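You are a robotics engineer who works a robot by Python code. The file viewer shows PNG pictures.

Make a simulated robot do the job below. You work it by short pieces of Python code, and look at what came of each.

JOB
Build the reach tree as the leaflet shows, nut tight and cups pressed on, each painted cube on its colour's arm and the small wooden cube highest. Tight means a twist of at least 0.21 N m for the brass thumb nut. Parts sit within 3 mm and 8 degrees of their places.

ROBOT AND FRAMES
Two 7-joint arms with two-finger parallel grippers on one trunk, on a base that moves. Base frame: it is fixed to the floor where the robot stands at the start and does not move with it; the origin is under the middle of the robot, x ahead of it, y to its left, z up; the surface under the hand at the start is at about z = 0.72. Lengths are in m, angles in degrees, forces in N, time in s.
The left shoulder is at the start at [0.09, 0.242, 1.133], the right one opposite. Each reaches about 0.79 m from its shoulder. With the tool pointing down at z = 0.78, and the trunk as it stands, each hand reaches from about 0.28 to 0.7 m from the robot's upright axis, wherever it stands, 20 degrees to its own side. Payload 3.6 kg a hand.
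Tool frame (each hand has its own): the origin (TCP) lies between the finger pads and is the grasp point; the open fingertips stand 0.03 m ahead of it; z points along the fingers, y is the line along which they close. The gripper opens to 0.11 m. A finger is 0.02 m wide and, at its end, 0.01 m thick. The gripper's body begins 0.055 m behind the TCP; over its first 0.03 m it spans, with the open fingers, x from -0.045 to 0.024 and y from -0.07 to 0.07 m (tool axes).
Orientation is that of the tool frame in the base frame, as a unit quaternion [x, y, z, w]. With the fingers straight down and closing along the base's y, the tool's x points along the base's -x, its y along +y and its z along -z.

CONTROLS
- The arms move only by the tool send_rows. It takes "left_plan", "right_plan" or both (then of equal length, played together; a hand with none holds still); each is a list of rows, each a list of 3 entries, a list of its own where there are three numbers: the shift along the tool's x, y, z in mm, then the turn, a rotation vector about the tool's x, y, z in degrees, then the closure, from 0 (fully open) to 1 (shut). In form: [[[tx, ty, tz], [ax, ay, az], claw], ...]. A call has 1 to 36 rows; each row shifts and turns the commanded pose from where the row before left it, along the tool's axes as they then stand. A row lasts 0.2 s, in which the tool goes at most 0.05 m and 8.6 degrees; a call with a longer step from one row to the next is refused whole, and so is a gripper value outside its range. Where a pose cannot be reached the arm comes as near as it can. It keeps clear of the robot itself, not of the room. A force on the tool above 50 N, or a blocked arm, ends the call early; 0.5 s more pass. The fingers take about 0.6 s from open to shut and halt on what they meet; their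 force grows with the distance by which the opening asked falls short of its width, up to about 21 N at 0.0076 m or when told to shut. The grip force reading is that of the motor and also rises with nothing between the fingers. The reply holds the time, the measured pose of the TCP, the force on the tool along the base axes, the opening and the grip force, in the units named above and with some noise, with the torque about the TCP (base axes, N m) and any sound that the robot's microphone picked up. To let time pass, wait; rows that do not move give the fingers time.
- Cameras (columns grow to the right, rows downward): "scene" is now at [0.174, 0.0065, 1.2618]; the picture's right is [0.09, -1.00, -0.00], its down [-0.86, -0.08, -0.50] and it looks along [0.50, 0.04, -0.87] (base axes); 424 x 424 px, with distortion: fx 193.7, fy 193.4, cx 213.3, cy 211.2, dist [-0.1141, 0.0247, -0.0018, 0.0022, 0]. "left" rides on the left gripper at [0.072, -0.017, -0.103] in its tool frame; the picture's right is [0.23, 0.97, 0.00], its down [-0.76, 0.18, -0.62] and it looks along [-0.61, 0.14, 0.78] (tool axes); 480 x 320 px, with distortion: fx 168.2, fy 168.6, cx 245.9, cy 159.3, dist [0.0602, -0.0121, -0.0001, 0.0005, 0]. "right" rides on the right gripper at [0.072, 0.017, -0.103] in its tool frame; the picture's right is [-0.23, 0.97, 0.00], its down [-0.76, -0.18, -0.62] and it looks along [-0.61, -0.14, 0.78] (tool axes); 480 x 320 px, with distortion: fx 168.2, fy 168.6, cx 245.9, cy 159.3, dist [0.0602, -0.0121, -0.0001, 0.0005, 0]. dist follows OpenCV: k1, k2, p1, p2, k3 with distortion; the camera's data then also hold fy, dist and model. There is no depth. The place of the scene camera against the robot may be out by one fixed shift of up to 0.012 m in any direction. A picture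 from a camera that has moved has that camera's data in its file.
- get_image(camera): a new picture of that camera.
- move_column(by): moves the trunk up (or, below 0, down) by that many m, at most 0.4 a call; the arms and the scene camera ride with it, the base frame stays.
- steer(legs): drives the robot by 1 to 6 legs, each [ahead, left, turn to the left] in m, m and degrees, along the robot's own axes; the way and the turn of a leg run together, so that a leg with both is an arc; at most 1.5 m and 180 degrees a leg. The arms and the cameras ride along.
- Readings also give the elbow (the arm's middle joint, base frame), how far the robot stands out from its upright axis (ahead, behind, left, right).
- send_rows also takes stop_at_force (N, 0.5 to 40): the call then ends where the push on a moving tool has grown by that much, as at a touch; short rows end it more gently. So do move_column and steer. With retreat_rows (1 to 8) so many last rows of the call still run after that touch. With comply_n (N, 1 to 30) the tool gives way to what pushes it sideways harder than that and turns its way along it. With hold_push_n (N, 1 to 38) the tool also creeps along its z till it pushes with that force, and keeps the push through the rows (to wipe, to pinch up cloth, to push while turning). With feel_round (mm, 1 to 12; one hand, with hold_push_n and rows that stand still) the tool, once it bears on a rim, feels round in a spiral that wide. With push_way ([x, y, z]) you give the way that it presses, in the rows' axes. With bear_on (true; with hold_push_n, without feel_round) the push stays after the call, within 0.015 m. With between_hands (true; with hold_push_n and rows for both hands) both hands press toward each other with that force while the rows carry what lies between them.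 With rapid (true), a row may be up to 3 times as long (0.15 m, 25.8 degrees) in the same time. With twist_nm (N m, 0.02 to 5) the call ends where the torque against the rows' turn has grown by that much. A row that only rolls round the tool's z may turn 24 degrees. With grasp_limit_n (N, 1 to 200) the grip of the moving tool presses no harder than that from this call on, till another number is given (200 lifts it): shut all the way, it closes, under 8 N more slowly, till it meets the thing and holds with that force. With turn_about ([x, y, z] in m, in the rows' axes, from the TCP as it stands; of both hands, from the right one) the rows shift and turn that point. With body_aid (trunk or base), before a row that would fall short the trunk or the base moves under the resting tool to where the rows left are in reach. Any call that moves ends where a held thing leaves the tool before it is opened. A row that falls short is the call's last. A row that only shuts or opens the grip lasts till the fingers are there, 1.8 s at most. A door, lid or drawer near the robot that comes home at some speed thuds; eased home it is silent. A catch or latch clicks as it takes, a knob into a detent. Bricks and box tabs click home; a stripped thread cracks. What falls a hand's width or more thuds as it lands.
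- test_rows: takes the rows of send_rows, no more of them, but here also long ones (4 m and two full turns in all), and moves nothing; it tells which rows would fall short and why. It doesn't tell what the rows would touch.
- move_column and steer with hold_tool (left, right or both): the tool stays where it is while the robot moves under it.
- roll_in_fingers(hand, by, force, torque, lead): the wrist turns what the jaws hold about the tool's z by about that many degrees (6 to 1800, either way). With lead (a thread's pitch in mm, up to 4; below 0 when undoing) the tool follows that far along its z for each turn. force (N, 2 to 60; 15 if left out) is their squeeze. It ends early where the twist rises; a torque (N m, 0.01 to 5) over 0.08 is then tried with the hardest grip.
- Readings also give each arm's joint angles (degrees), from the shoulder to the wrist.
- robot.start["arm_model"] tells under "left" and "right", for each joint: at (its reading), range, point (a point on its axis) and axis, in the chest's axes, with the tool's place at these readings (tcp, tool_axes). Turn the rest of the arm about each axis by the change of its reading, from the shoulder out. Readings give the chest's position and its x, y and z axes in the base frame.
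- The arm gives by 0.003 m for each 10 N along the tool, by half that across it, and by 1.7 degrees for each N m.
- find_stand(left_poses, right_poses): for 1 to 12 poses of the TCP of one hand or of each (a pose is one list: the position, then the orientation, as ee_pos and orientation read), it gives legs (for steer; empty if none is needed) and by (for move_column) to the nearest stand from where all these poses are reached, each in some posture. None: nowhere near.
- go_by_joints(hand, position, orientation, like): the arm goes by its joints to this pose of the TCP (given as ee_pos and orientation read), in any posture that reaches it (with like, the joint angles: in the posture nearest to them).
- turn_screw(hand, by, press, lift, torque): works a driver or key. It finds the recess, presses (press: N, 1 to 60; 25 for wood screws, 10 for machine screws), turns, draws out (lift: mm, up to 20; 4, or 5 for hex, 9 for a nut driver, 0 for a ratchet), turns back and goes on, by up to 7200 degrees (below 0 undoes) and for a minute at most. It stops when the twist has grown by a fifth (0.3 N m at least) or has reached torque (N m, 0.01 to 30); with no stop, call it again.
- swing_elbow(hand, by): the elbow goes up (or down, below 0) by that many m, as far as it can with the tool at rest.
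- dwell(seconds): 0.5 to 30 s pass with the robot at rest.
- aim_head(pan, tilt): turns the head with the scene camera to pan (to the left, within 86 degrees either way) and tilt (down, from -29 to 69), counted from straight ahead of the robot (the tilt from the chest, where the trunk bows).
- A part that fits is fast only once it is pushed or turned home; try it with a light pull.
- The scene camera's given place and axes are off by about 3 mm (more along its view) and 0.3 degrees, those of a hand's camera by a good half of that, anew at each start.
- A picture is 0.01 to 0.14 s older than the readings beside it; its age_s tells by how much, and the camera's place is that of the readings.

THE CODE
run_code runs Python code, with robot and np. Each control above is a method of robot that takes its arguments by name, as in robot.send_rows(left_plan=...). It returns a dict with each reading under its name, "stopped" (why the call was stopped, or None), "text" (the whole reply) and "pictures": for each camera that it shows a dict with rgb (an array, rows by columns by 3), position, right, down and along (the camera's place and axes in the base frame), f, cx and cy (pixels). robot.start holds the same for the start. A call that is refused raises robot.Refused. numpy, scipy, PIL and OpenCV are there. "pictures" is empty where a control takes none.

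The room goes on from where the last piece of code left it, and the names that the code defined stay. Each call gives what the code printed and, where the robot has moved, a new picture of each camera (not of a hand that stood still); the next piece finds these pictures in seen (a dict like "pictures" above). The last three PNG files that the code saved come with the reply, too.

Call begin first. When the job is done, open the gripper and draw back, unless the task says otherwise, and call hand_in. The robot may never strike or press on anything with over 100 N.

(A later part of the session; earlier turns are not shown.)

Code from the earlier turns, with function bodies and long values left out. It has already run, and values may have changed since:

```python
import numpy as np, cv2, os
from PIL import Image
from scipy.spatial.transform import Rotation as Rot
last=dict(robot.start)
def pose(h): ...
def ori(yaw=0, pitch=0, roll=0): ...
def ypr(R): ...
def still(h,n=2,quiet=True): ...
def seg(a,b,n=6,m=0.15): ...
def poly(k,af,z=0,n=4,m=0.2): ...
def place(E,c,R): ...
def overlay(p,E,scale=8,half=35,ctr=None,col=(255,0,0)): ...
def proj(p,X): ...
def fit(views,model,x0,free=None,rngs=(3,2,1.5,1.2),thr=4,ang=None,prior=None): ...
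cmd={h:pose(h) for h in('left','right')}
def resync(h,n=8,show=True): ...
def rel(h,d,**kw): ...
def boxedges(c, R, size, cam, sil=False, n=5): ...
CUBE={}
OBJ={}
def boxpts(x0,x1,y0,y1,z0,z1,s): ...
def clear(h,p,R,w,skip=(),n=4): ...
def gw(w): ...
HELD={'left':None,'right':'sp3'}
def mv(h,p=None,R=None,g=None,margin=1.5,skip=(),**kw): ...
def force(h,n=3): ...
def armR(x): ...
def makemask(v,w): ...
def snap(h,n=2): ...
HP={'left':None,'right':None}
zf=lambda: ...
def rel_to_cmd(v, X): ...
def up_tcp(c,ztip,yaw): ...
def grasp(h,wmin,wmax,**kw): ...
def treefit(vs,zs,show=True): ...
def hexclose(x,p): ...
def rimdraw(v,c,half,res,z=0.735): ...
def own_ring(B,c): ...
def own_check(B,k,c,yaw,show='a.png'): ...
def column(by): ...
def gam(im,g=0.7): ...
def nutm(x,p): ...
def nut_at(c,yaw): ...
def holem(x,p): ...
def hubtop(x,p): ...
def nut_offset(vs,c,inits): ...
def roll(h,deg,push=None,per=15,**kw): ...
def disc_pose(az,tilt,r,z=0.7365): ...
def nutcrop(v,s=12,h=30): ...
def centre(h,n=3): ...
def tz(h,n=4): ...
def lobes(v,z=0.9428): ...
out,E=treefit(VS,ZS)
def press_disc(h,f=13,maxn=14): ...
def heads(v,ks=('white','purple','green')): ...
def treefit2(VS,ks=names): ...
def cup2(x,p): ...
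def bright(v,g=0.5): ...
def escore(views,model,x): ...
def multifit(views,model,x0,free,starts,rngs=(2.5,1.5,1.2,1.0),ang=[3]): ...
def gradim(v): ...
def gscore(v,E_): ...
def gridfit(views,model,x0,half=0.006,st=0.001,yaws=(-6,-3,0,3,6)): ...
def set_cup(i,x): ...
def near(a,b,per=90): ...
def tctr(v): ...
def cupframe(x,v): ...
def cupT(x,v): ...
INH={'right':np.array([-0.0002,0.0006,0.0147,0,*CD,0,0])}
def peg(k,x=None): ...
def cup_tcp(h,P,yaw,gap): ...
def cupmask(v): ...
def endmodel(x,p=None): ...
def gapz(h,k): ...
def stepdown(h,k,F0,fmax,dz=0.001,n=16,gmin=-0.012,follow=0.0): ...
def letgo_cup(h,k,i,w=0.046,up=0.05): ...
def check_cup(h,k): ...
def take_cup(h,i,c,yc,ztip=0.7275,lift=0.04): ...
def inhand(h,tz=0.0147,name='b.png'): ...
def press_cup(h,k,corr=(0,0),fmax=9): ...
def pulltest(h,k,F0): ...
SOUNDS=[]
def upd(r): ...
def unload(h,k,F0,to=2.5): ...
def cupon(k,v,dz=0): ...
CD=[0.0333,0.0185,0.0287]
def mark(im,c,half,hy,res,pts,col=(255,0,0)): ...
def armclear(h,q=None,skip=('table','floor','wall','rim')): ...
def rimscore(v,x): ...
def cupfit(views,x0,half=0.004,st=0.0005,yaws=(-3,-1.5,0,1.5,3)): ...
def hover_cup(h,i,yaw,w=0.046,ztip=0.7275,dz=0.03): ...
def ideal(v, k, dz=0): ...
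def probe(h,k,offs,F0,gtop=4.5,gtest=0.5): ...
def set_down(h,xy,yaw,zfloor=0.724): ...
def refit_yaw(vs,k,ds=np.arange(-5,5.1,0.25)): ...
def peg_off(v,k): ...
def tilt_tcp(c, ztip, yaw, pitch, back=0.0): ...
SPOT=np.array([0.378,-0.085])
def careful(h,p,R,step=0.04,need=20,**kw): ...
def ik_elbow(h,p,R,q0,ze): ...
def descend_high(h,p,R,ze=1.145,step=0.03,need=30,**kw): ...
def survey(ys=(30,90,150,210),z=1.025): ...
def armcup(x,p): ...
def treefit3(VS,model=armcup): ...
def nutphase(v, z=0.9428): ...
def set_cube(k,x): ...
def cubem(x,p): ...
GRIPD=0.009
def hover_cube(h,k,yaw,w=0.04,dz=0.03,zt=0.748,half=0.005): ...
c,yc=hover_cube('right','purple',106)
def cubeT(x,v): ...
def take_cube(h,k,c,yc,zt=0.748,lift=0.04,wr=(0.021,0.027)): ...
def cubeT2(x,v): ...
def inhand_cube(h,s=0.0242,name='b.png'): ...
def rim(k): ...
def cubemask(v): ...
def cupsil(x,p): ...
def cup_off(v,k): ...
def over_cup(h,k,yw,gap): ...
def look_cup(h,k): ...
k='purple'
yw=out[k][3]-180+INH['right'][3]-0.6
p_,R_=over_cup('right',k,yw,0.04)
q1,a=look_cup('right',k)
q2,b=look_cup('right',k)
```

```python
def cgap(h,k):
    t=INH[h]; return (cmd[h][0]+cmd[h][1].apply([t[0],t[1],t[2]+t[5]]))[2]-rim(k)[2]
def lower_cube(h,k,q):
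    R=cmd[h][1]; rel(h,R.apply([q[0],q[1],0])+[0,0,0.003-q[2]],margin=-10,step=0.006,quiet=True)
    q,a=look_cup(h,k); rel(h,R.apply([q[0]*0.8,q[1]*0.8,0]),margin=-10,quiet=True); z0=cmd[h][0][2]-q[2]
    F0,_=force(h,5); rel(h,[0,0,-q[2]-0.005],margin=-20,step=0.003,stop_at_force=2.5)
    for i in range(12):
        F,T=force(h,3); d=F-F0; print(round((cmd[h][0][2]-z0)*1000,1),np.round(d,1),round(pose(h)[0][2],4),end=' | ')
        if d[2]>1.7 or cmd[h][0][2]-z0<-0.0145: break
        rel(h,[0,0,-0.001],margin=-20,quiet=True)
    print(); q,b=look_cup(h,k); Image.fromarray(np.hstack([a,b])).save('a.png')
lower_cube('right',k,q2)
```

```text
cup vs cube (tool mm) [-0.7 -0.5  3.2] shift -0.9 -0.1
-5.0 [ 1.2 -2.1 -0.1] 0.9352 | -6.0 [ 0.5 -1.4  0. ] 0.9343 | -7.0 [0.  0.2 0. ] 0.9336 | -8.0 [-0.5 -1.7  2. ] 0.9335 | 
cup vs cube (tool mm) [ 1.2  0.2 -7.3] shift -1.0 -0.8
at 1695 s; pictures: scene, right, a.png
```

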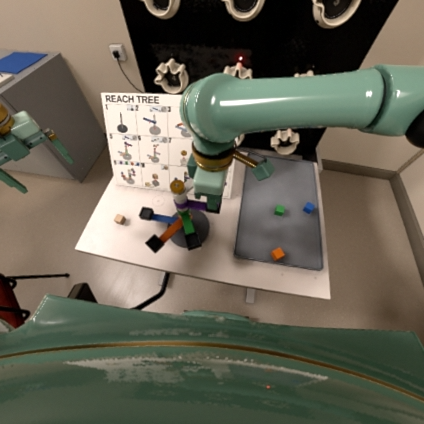

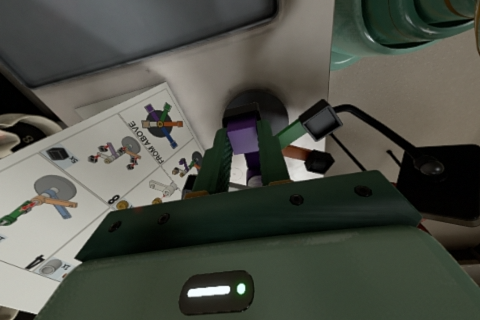

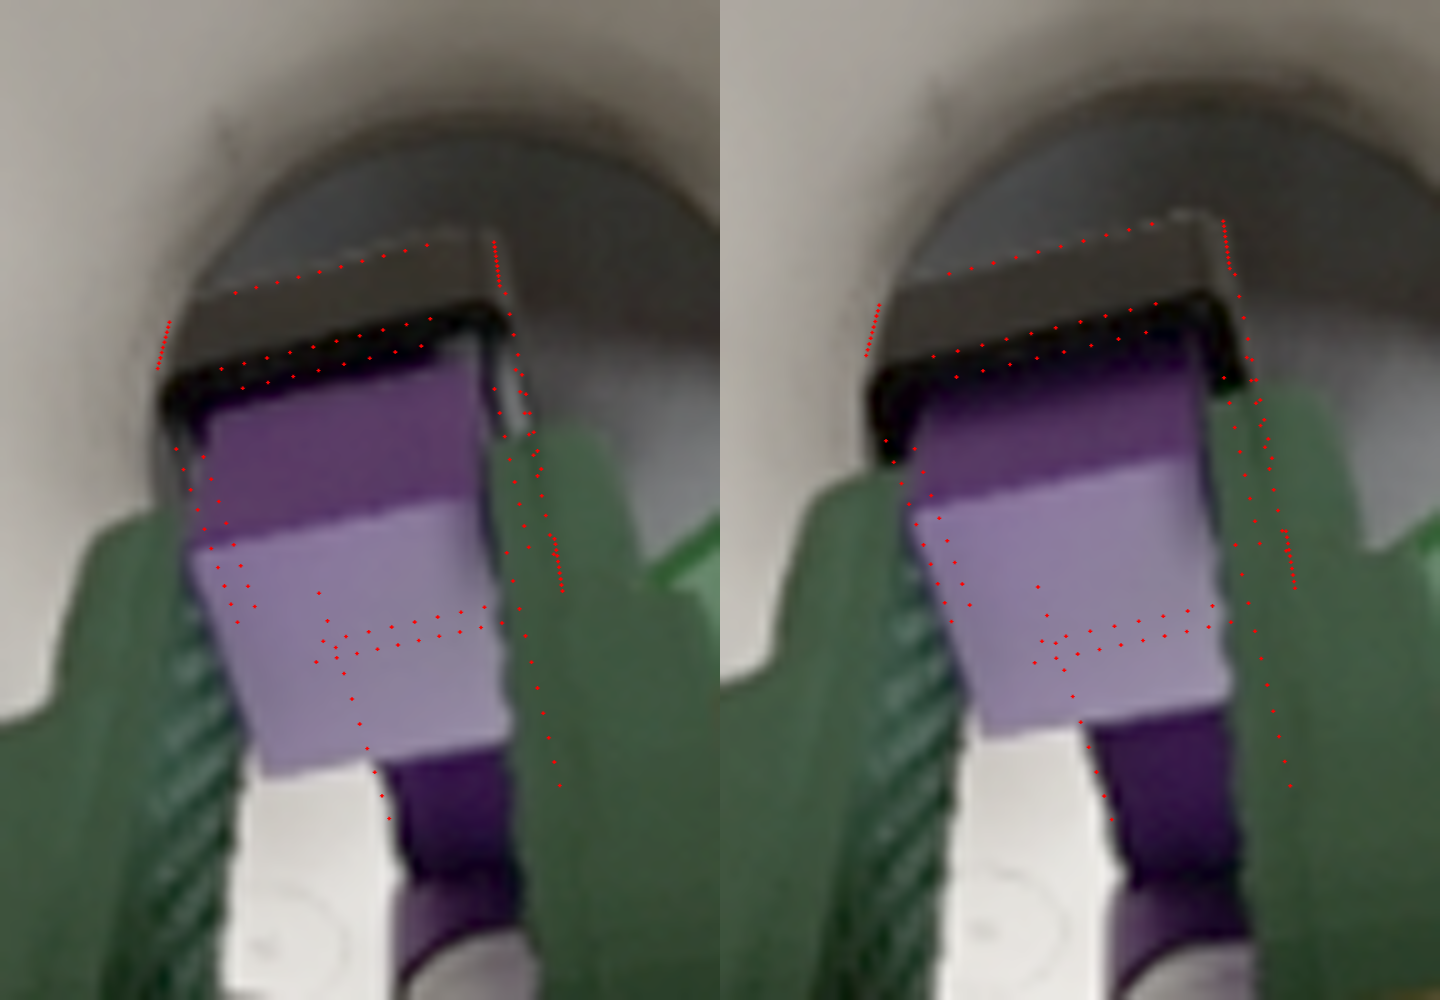

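```python
rel('right',[0,0,-0.0008],margin=-20); print(force('right',4),pose('right')[0]); rel('right',[0,0,0.0008],margin=-20)
def letgo_cube(h,k,name=None,up=0.035):
    name=name or 'cube_'+k; s=INH[h][4]
    mv(h,g=gw(s+0.012),hold=2,margin=-20); HELD[h]=None; HP[h]=None
    C=rim(k); OBJ[name]=[('b',C[:2],out[k][3],s/2,s/2,C[2]-0.008,C[2]-0.008+s)]
    rel(h,[0,0,0.012],margin=-10,step=0.006); mv(h,g=gw(0.06),margin=-10); rel(h,[0,0,up],margin=-10,step=0.015)
    v=bright(snap(h,3),0.6); m=lambda x,p: place(poly(4,x[4],0,8,0.15),x[:3],x[3])
    xc,sc=gridfit([v],m,np.r_[C[:2],C[2]-0.008+s,out[k][3],s],0.004,0.0005); xc,e,g=fit([v],m,xc,[0,1,3],rngs=(1,1),ang=[3])
    print('cube-cup(model)',np.round((xc[:2]-C[:2])*1000,1),'yaw',round(xc[3]-out[k][3],1),round(e,2))
    Image.fromarray(overlay(v,np.vstack([m(xc,v),cupsil(np.r_[C,out[k][3],CD],v)]),10,(50,45),ctr=C)).save('a.png'); print(SOUNDS[-1])
letgo_cube('right',k)
```

```text
(array([-1.1, -0.7,  4. ]), array([-0.03, -0.02,  0.04])) [0.4043 0.0284 0.9334]
cube-cup(model) [ 0.2 -0.5] yaw 0.8 0.17
(1633.9, 'heard: snap')
at 1702 s; pictures: scene, right, a.png
```

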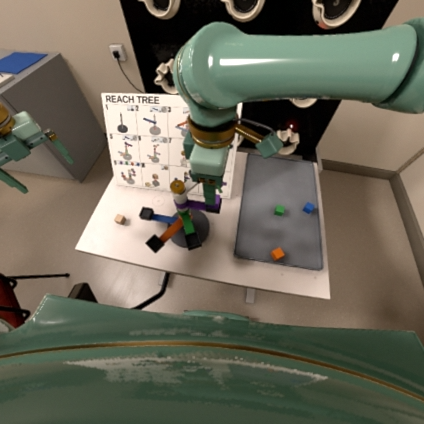

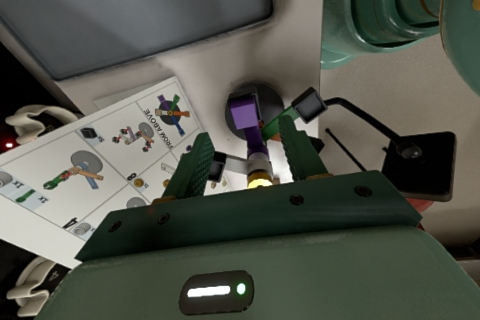

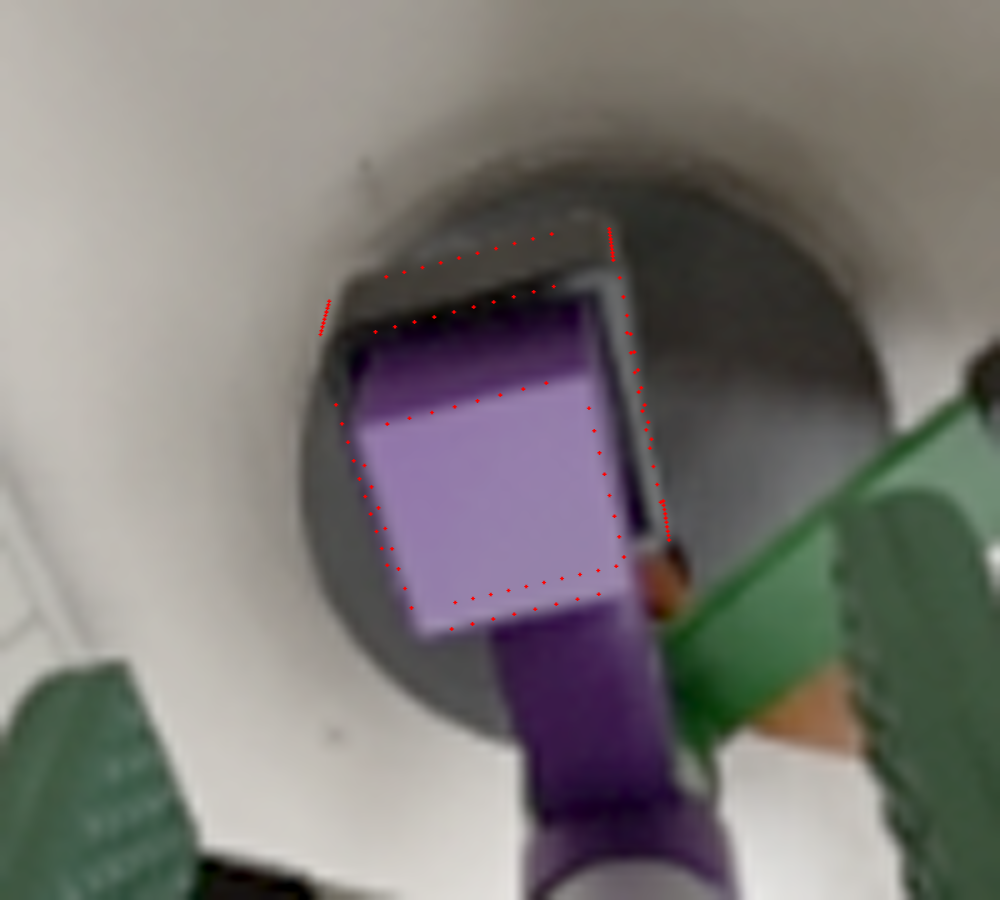

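```python
mv('right',[0.39,-0.05,1.0],g=gw(0.04)); mv('right',[0.36,-0.16,0.87],ori(120,0))
c,yc=hover_cube('right','orange',120)
```

```text
yaw 120.6 [(4.0, 'fing', 'rim'), (7.5, 'fing', 'cube_orange'), (15.2, 'fing', 'floor')]
resync right 3 [0.3 0.3 1.3] [-0.04 -0.04  0.12]
[ 0.3485 -0.1577  0.748  27.6798  0.024 ] 0.25 0.74 size 0.0245 cmd frame [ 0.3481 -0.1575  0.7489]
at 1707 s; pictures: scene, right, a.png
```

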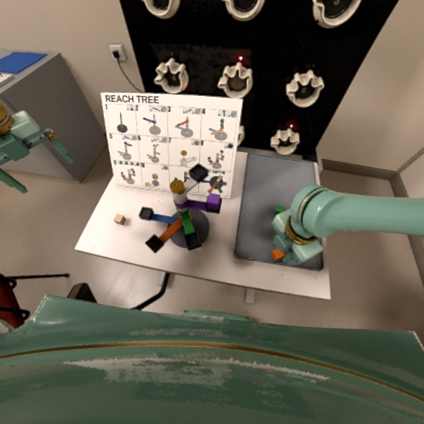

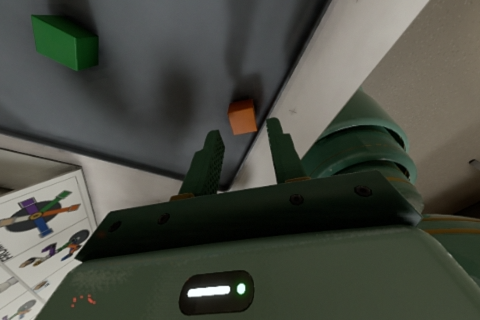

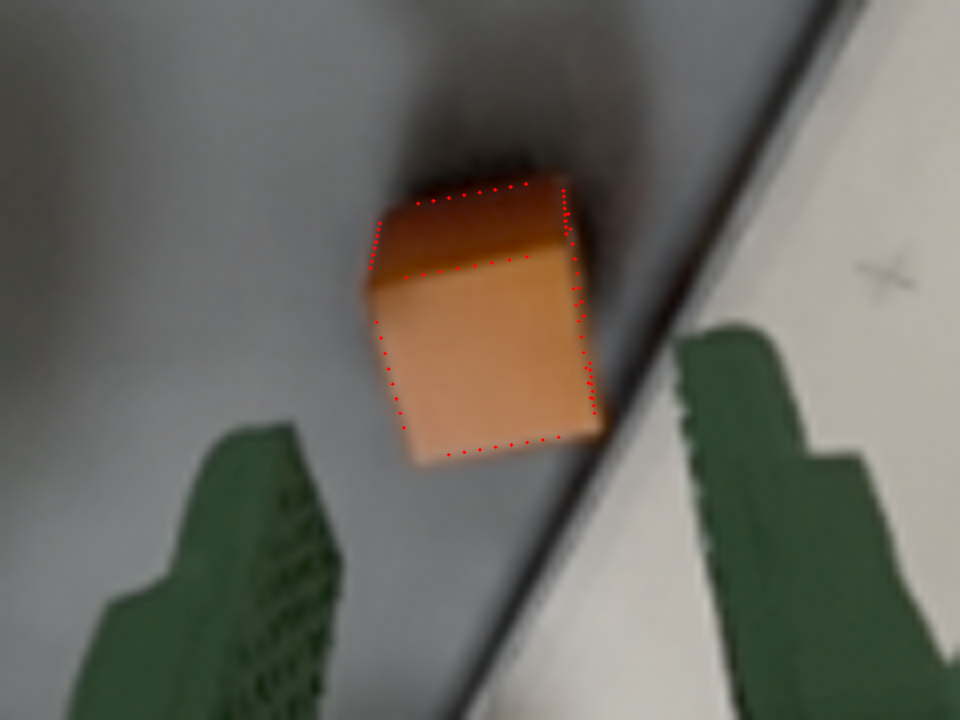

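```python
take_cube('right','orange',c,28.5); inhand_cube('right')
k='orange'; yw=out[k][3]-180+INH['right'][3]
p_,R_=over_cup('right',k,yw,0.04)
mv('right',[0.37,-0.14,1.02],ori(70,0)); mv('right',[0.33,0.03,1.02],ori(0,0)); mv('right',np.r_[p_[:2],1.01],R_); print(armclear('right'))
careful('right',p_,R_,0.04); still('right',2); resync('right',2); mv('right',p_,R_)
q1,a=look_cup('right',k); rel('right',R_.apply([q1[0],q1[1],0])+[0,0,-0.03],step=0.015); q2,b=look_cup('right',k); print(armclear('right'))
Image.fromarray(np.hstack([a,b])).save('a.png')
```

```text
right t 1709.8 p [ 0.3488 -0.1587  0.7678] yaw/tilt [118.6  -0.1   0.1] F [-0.3, -0.3, -0.2] T [0.01, -0.01, -0.03] w 0.024 gf 20.5 stop None
   err [ 0.7 -1.2 -1.2] [-0.1  0.1  0.1]
(array([ 0.6, -0.3, -0.1]), array([ 0.01, -0.01,  0.01]))
0.024
in hand [-0.2  0.5 21. ] 1.6 0.26 0.97
[(217, 'nut'), (221, 'post')]
right [0.3235 0.1702 0.9014] [(120, 'nut'), (126, 'post')] [0.3541, -0.0919, 1.2093] [119.1, -23.4, -110.7, 87.3, 130.6, -75.7, 157.5]
resync right 2 [ 1.2 -0.4 -2.4] [ 0.06 -0.2  -0.04]
cup vs cube (tool mm) [-0.5  1.6 39.6] shift 0.8 0.9
cup vs cube (tool mm) [-2.3 -0.8 10.8] shift 0.6 -0.4
[(97, 'nut'), (104, 'post')]
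at 1724 s; pictures: scene, right, b.png, a.png
```

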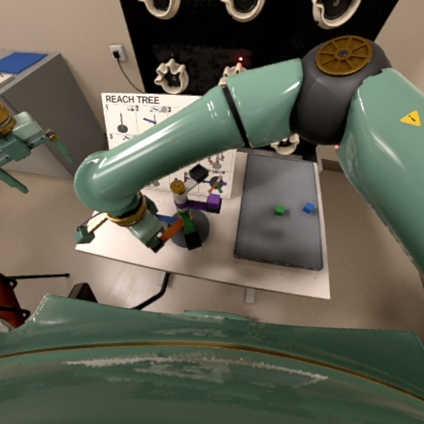

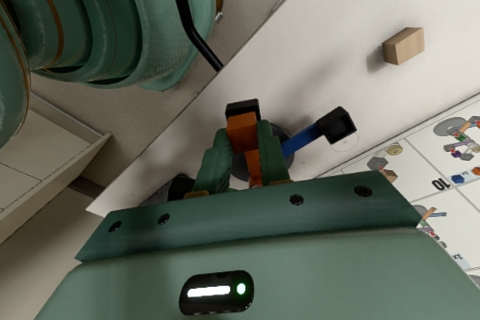

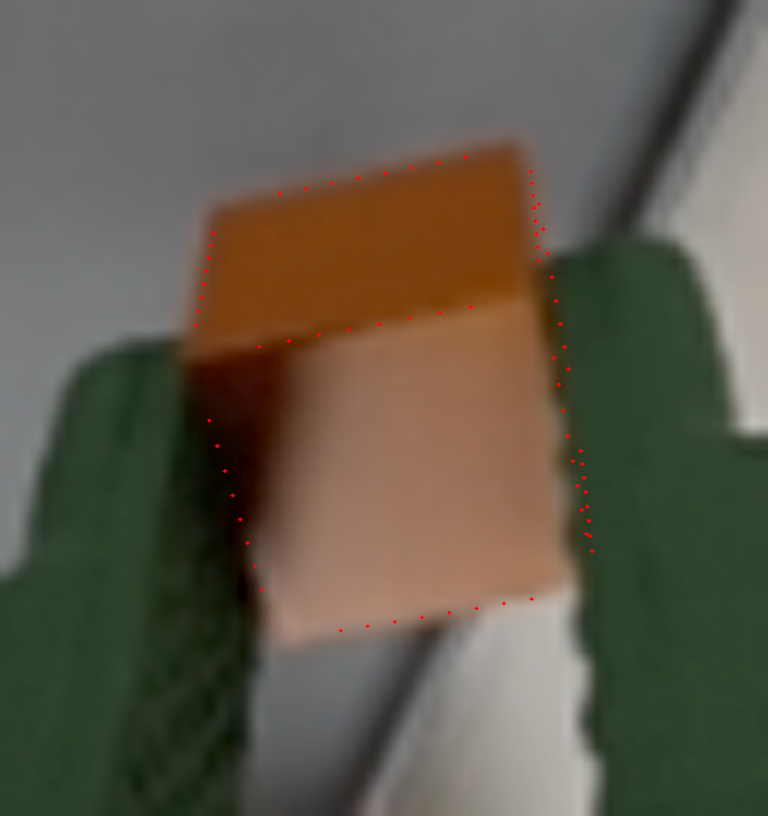

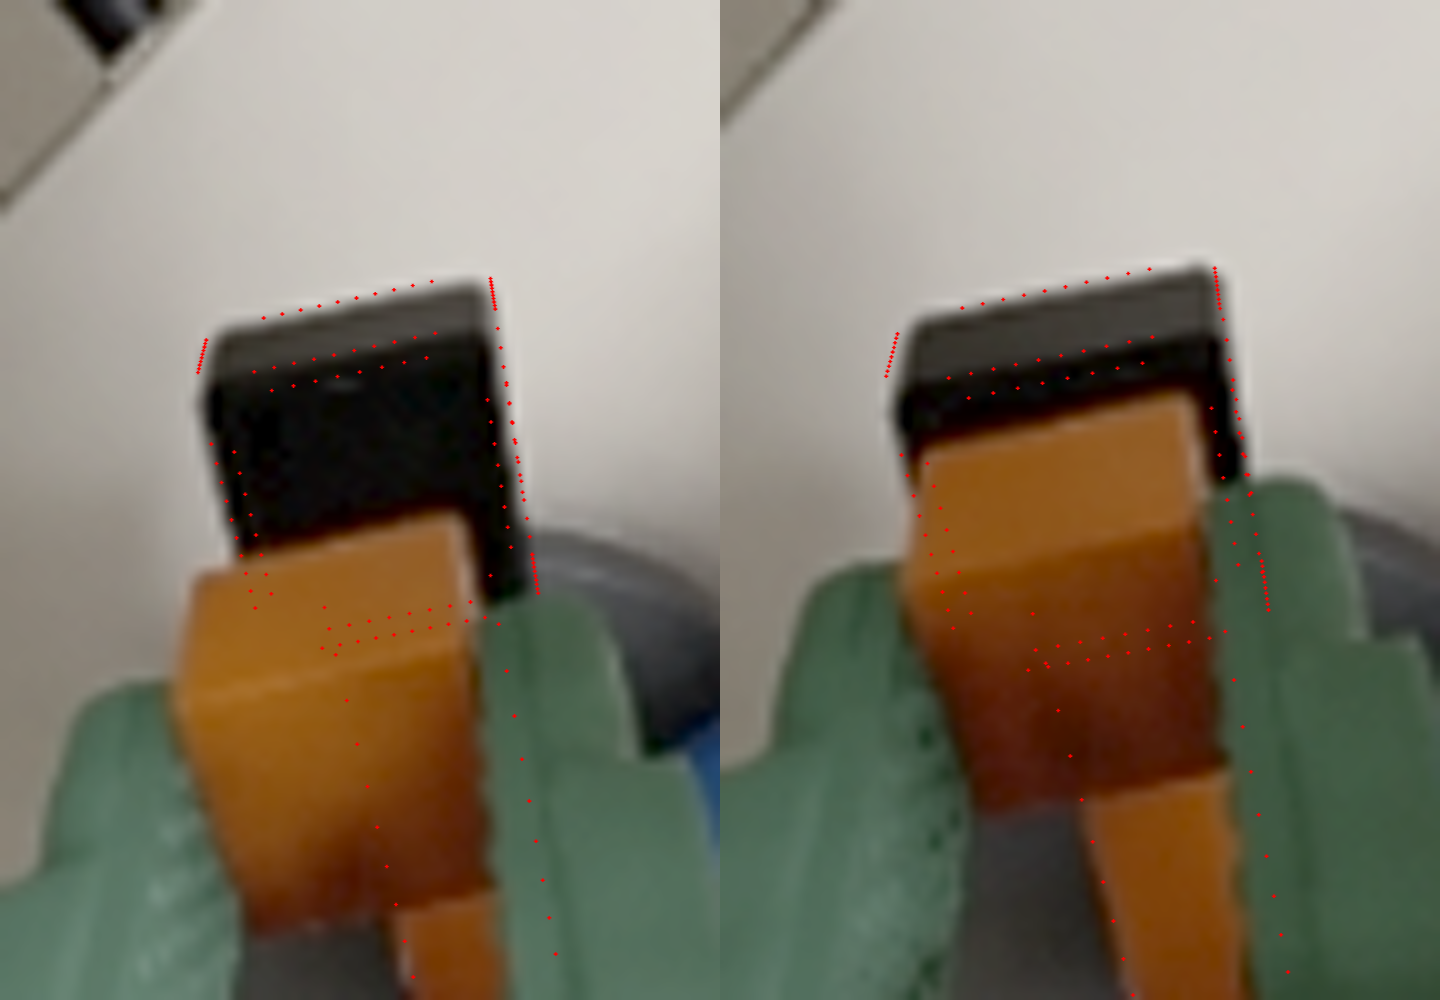

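```python
INH['right'][1]=0.0; q2[1]+=0.0005
lower_cube('right',k,q2)
```

```text
cup vs cube (tool mm) [ 0.4 -0.3  3. ] shift 1.2 -0.5
-5.0 [-0.6 -0.2 -1.2] 0.859 | -6.0 [ 0.4 -0.4  1. ] 0.858 | -7.0 [ 0.1 -0.1  3.1] 0.8579 | 
cup vs cube (tool mm) [ 1.3  0.8 -6.5] shift 0.8 0.4
at 1733 s; pictures: scene, right, a.png
```

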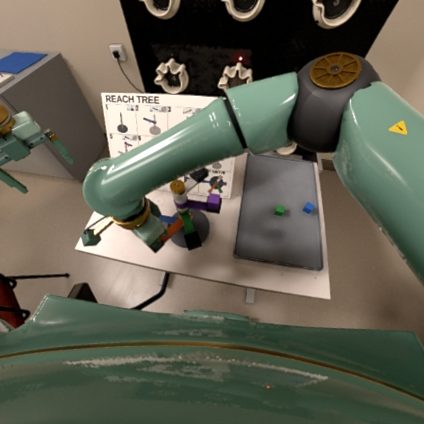

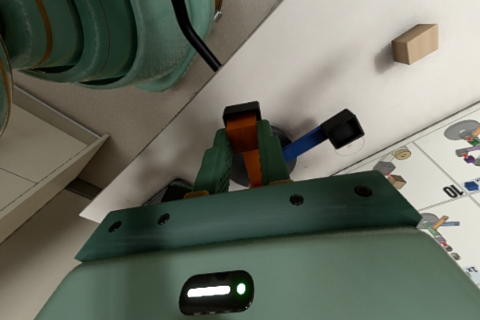

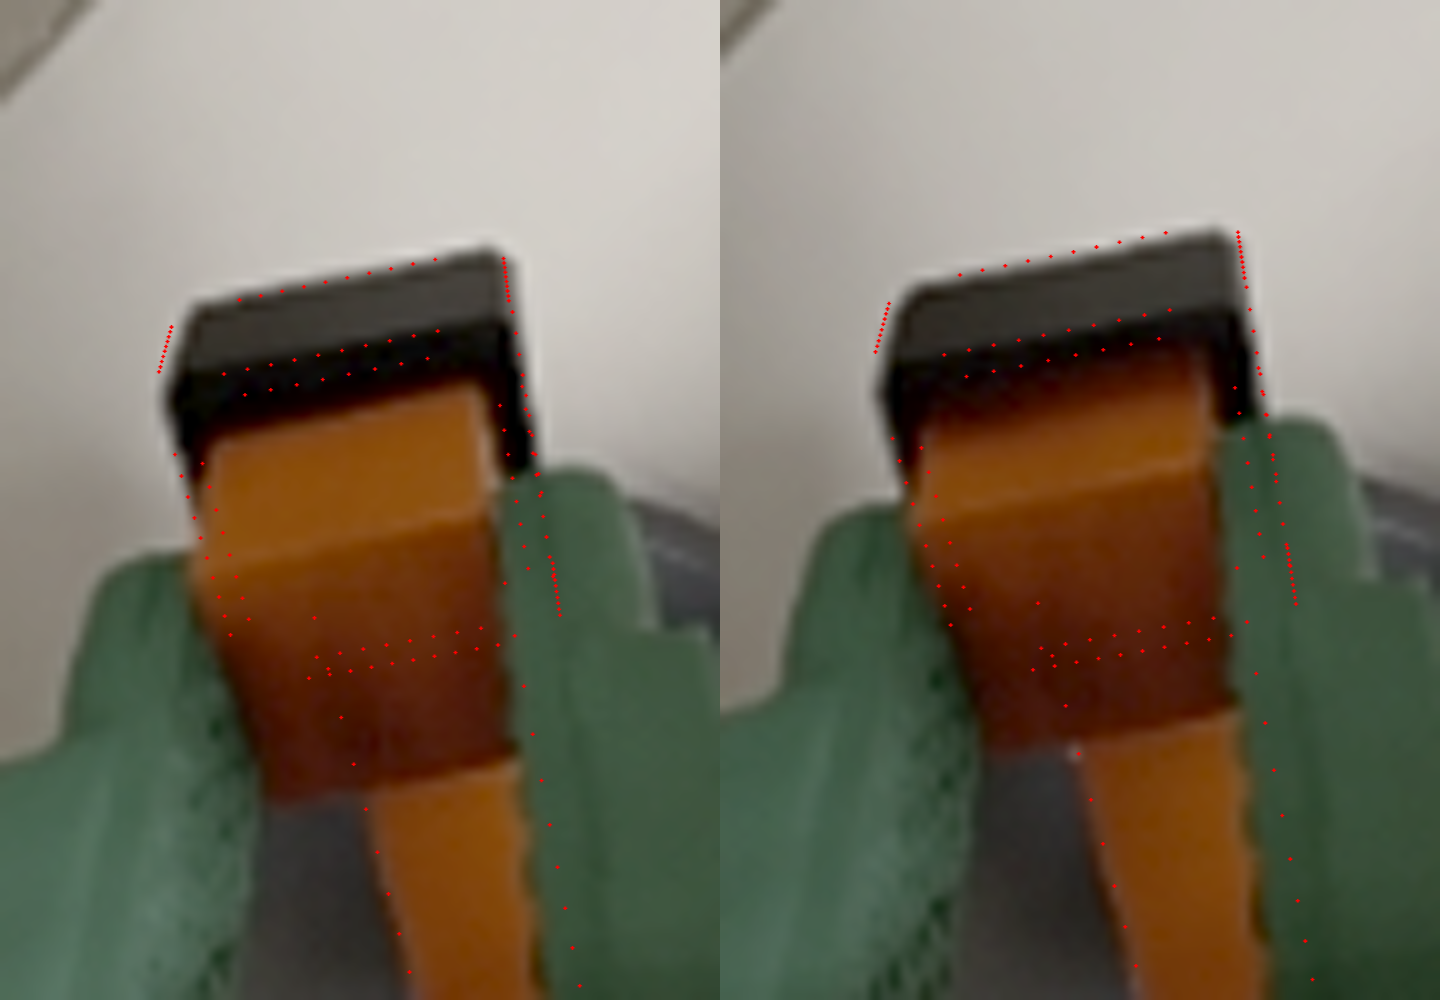

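```python
rel('right',[0,0,0.0005],margin=-20); letgo_cube('right',k)
import shutil; shutil.copy('a.png','b.png')
careful('right',np.r_[cmd['right'][0][:2],1.02],cmd['right'][1],0.06); mv('right',[0.34,0.03,1.02],ori(10,0),g=gw(0.04)); mv('right',[0.45,-0.16,1.0],ori(59,0)); mv('right',[0.51,-0.27,0.85])
c,yc=hover_cube('right','blue',59)
```

```text
cube-cup(model) [ 2.1 -2.2] yaw 0.8 0.14
(1633.9, 'heard: snap')
right [0.3236 0.171  1.0184] [(225, 'nut'), (229, 'post')] [0.3489, -0.1103, 1.2593] [127.6, -19.0, -96.9, 85.4, 144.6, -92.4, 160.4]
right t 1742.6 p [ 0.4498 -0.164   1.0011] yaw/tilt [59.1 -0.2  0.3] F [0.7, -0.2, -0.4] T [-0.01, 0.01, 0.03] w 0.0401 gf 0.0 stop None
   err [-0.2 -4.   1.1] [-0.1  0.4  0.1]
yaw 59.2 [(7.5, 'fing', 'cube_blue'), (11.8, 'fing', 'rim'), (15.2, 'fing', 'floor')]
resync right 3 [-0.5 -3.1  1.9] [-0.11  0.42 -0.1 ]
[  0.5144  -0.2717   0.748  -30.4417   0.024 ] 0.23 0.75 size 0.0244 cmd frame [ 0.5146 -0.272   0.7477]
at 1747 s; pictures: scene, right, b.png, a.png
```

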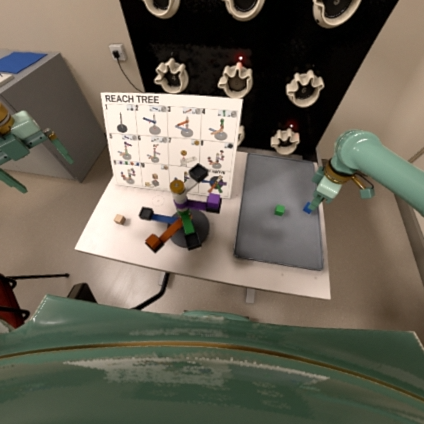

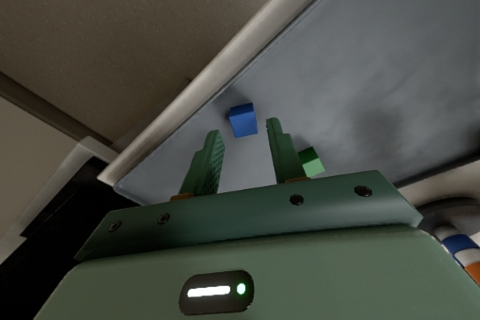

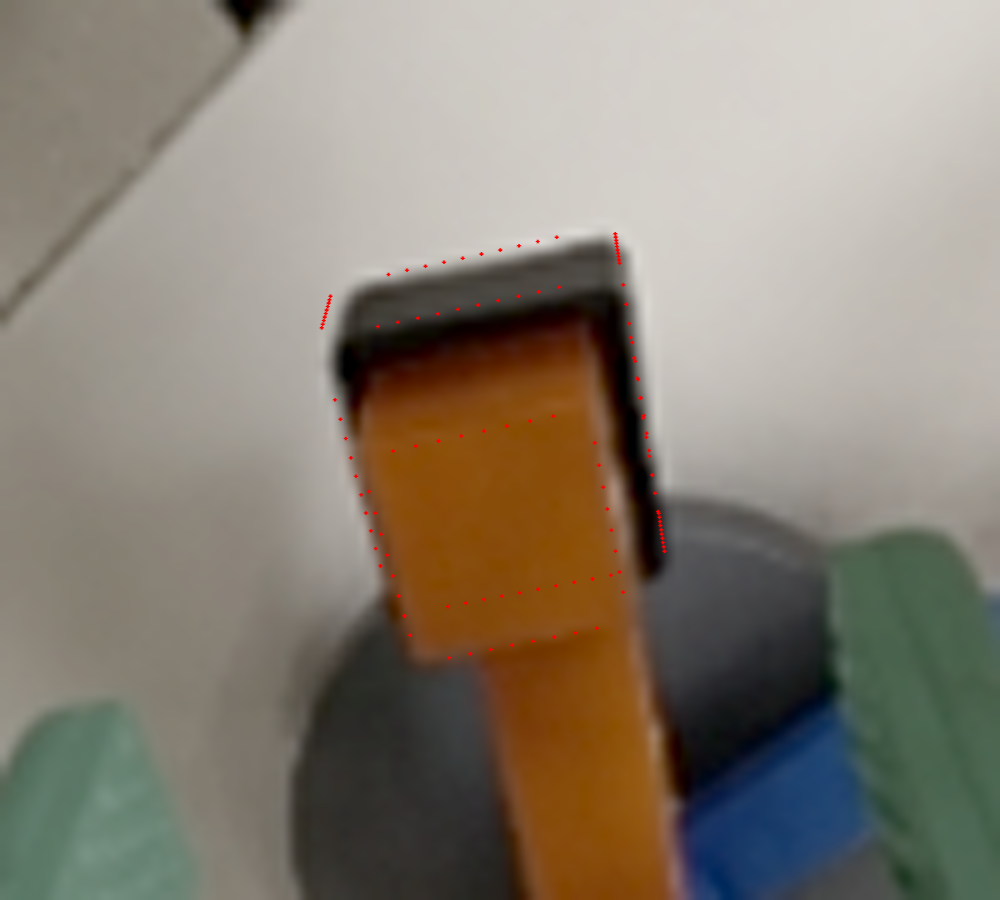

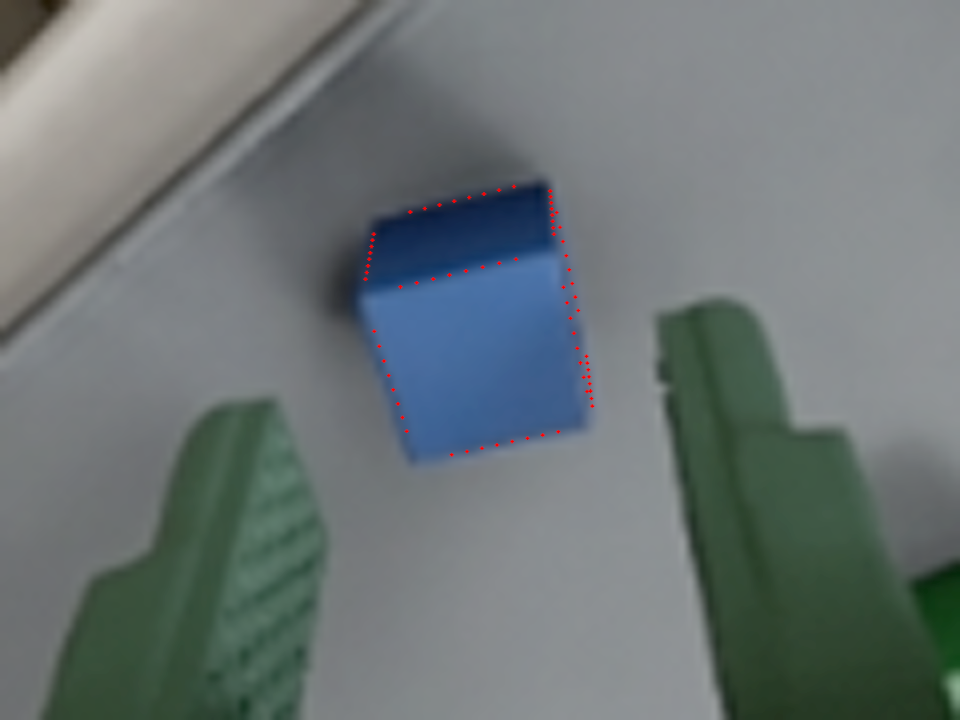

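```python
take_cube('right','blue',c,yc); inhand_cube('right'); INH['right'][1]=0.0
mv('right',[0.44,-0.17,0.82],ori(80,0)); set_down('right',SPOT,85)
mv('right',g=gw(0.04),hold=2,margin=-20); HELD['right']=None; HP['right']=None
CUBE['blue'][:4]=[*SPOT,0.748,-5]; set_cube('blue',CUBE['blue']); rel('right',[0,0,0.04],margin=-10)
mv('right',[0.49,-0.17,0.83],ori(78,0))
c,yc=hover_cube('right','green',78)
```

```text
right t 1749.7 p [ 0.5138 -0.2692  0.7691] yaw/tilt [59.4  0.  -0.2] F [-0.4, 0.0, -0.4] T [0.0, 0.02, -0.02] w 0.0241 gf 20.9 stop None
   err [-0.8  2.8  0.1] [-0.  -0.2 -0.1]
(array([ 0.2, -0.3, -0.5]), array([ 0.02,  0.02, -0.01]))
0.0241
in hand [ 1.9  0.5 21. ] -0.2 0.17 1.0
right t 1753.9 p [ 0.4371 -0.1668  0.8184] yaw/tilt [80.3  0.3 -0.1] F [-0.5, -0.2, -0.1] T [0.04, 0.03, 0.03] w 0.0241 gf 21.2 stop None
   err [-2.9  3.2 -1.6] [ 0.3 -0.2  0.3]
right t 1754.9 p [ 0.3756 -0.08    0.7969] yaw/tilt [85.1  0.2 -0.2] F [0.1, 0.5, -0.7] T [-0.02, 0.05, 0.01] w 0.0241 gf 20.6 stop None
   err [-2.6  3.1 -2.3] [ 0.2 -0.2  0.1]
right t 1757.8 p [ 0.3761 -0.081   0.7683] yaw/tilt [85.1  0.2 -0.2] F [0.3, 0.8, 0.7] T [0.02, 0.02, -0.02] w 0.0241 gf 20.6 stop stopped in row 7 (right hand): the force on the tool changed by as much as was asked; the commanded pose now lies on the row's line, as far along as the tool got
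   err [-2.1  2.1  0. ] [ 0.2 -0.2  0.1]
touch True [-0.3  0.2 -0.5] [0.02 0.01 0.01]
[ 0.3763 -0.081   0.7683] [ 0.3782 -0.0831  0.7692]
right t 1760.4 p [ 0.3753 -0.0801  0.8084] yaw/tilt [85.1  0.2 -0.2] F [-1.3, -0.7, -0.5] T [0.01, 0.0, -0.03] w 0.0403 gf 0.0 stop None
   err [-2.9  3.   0.1] [ 0.2 -0.2  0.1]
yaw 78.4 [(7.5, 'fing', 'cube_green'), (15.2, 'fing', 'floor'), (18.5, 'fing', 'table')]
resync right 3 [-1.   3.   0.4] [ 0.02 -0.08  0.16]
[  0.4944  -0.173    0.748  -11.1029   0.024 ] 0.14 0.75 size 0.0243 cmd frame [ 0.4939 -0.173   0.7478]
at 1764 s; pictures: scene, right, b.png, a.png
```

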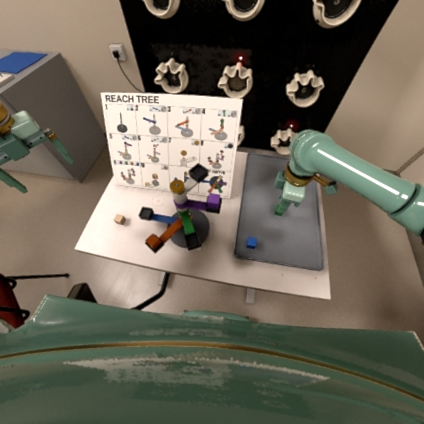

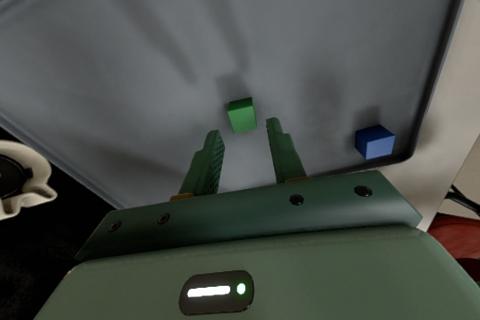

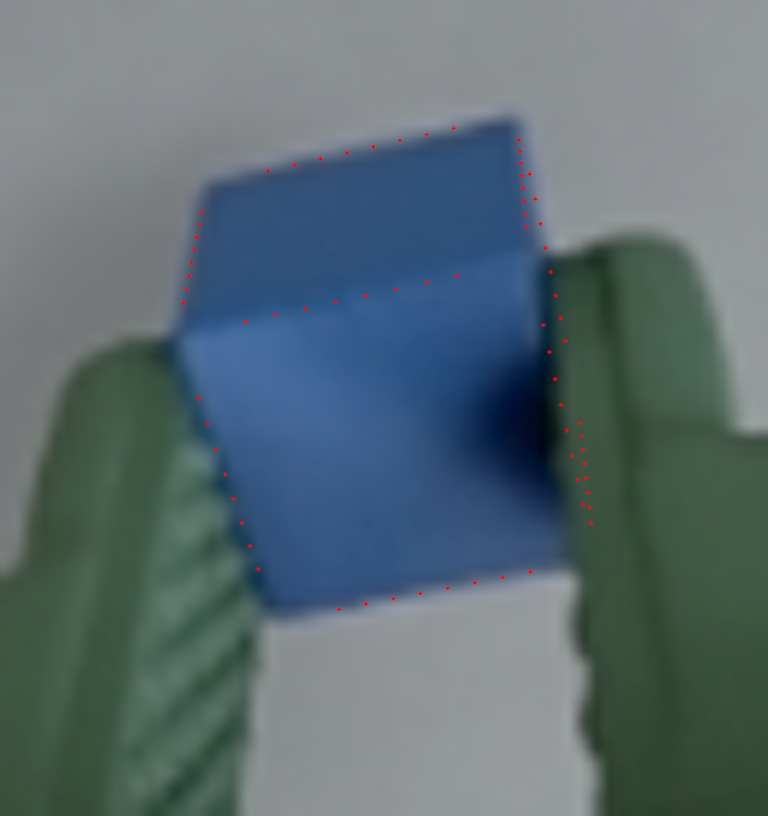

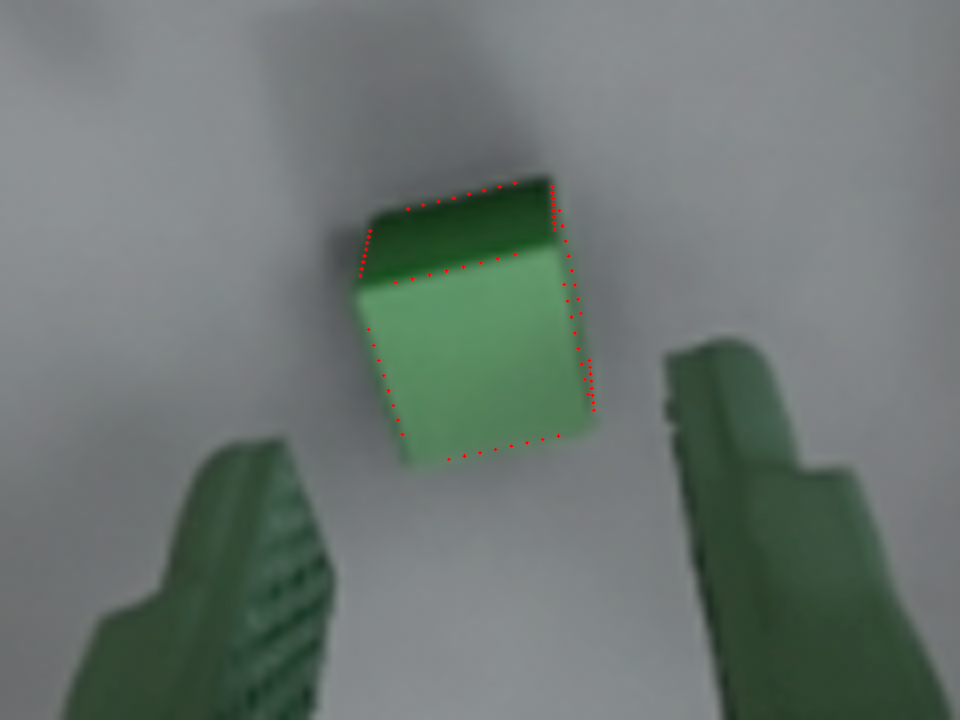

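```python
take_cube('right','green',c,yc); inhand_cube('right'); INH['right'][1]=0.0003
k='green'; yw=out[k][3]-180+INH['right'][3]-0.3
p_,R_=over_cup('right',k,yw,0.04)
mv('right',[0.40,-0.14,1.0],ori(60,0)); mv('right',np.r_[p_[:2],1.0],R_)
careful('right',p_,R_,0.04); still('right',2); resync('right',2); mv('right',p_,R_)
q1,a=look_cup('right',k); rel('right',R_.apply([q1[0],q1[1],0])+[0,0,-0.03],step=0.015); q2,b=look_cup('right',k); print(armclear('right'))
Image.fromarray(np.hstack([a,b])).save('a.png')
```

```text
right t 1767.0 p [ 0.4925 -0.1743  0.7685] yaw/tilt [78.7 -0.1 -0.2] F [0.4, -0.3, 0.9] T [-0.03, 0.03, 0.02] w 0.0243 gf 21.0 stop None
   err [-1.4 -1.3 -0.5] [-0.2 -0.1 -0.2]
(array([ 1.3, -0.1,  0.9]), array([-0.01, -0.02,  0.03]))
0.0243
in hand [-1.9  0.5 21. ] 0.9 0.2 1.0
right t 1771.7 p [ 0.3967 -0.1381  0.9983] yaw/tilt [60.  -0.  -0.3] F [0.9, 0.0, -0.2] T [0.0, -0.02, 0.01] w 0.0243 gf 21.1 stop None
   err [-3.3  1.9 -1.7] [-0.1 -0.2  0. ]
right [0.3243 0.0687 0.9418] [(152, 'nut'), (157, 'post')] [0.3978, -0.2084, 1.156] [105.8, -0.4, -94.1, 111.0, 124.5, -101.8, 117.8]
resync right 2 [-0.8  0.1  0.3] [-0.08  0.1  -0.  ]
cup vs cube (tool mm) [-0.2  2.8 40.2] shift -0.3 1.6
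cup vs cube (tool mm) [-0.5 -1.5  9.7] shift 0.3 0.8
[(122, 'nut'), (128, 'post')]
at 1778 s; pictures: scene, right, b.png, a.png
```

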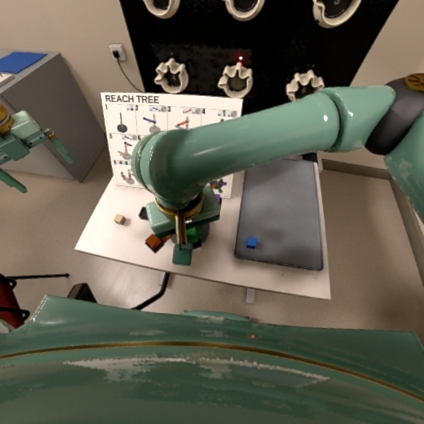

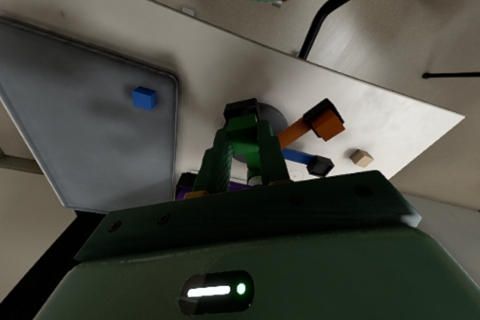

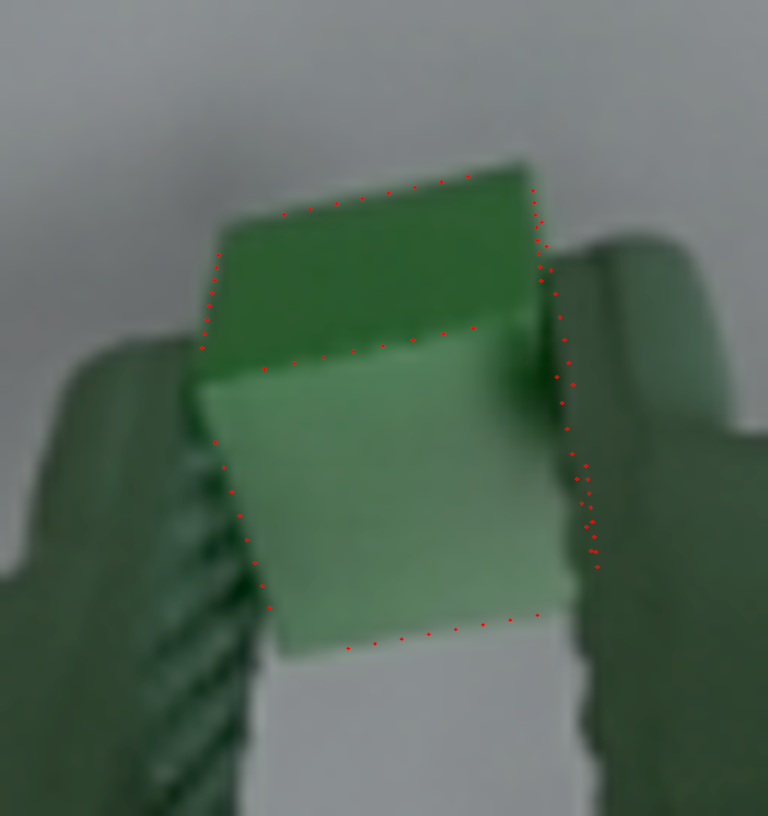

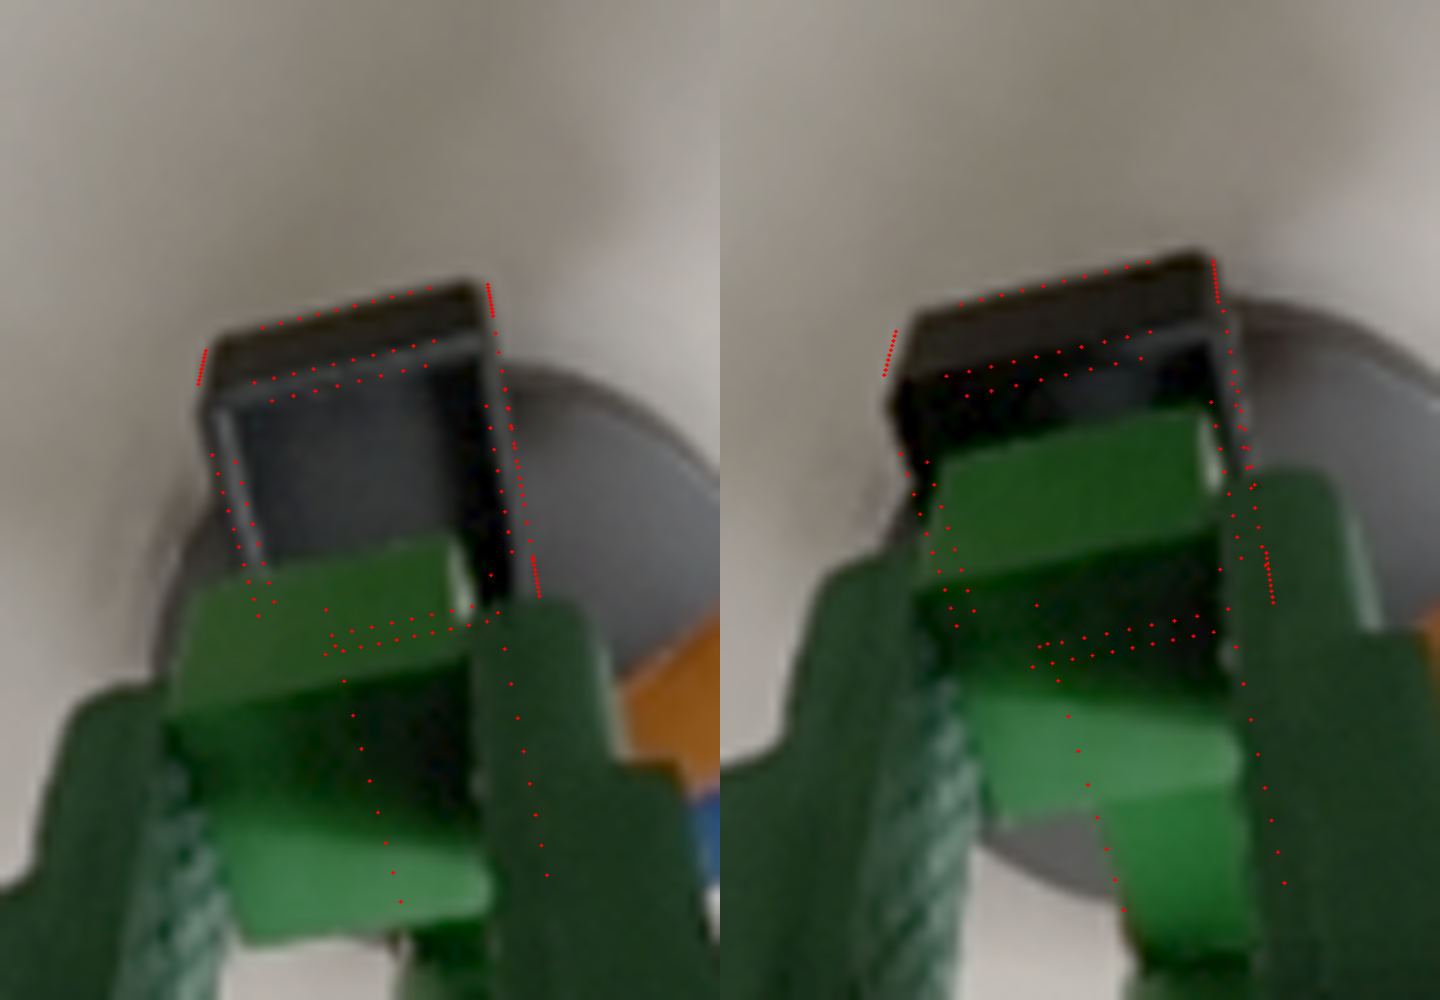

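```python
def lower_cube(h,k,q):
    R=cmd[h][1]; rel(h,R.apply([q[0],q[1],0])+[0,0,0.003-q[2]],margin=-10,step=0.006,quiet=True)
    q,a=look_cup(h,k); rel(h,R.apply([q[0]*0.8,q[1]*0.8,0]),margin=-10,quiet=True); z0=cmd[h][0][2]-q[2]
    F0,_=force(h,5); r=rel(h,[0,0,-q[2]-0.004],margin=-20,step=0.003,stop_at_force=2.5)
    q,a=look_cup(h,k); rel(h,R.apply([*np.clip(q[:2]*0.8,-0.0012,0.0012),0]),margin=-20,quiet=True)
    for i in range(12):
        F,T=force(h,3); d=F-F0; print(round((cmd[h][0][2]-z0)*1000,1),np.round(d,1),round(pose(h)[0][2],4),end=' | ')
        if d[2]>2 or cmd[h][0][2]-z0<-0.0125: break
        rel(h,[0,0,-0.001],margin=-20,quiet=True)
    print(); q,b=look_cup(h,k); Image.fromarray(np.hstack([a,b])).save('a.png')
lower_cube('right',k,q2)
```

```text
cup vs cube (tool mm) [1.3 0.6 1.9] shift -0.4 0.8
cup vs cube (tool mm) [ 0.4 -0.6 -3.2] shift -0.2 0.9
-4.0 [ 0.1 -0.2  0.9] 0.8981 | -5.0 [-0.7 -0.6  0.4] 0.8958 | -6.0 [-0.4 -0.6  0. ] 0.8959 | -7.0 [ 0.3 -0.6  3.8] 0.8959 | 
cup vs cube (tool mm) [ 1.1 -0.1 -5.8] shift -1.4 0.3
at 1789 s; pictures: scene, right, a.png
```

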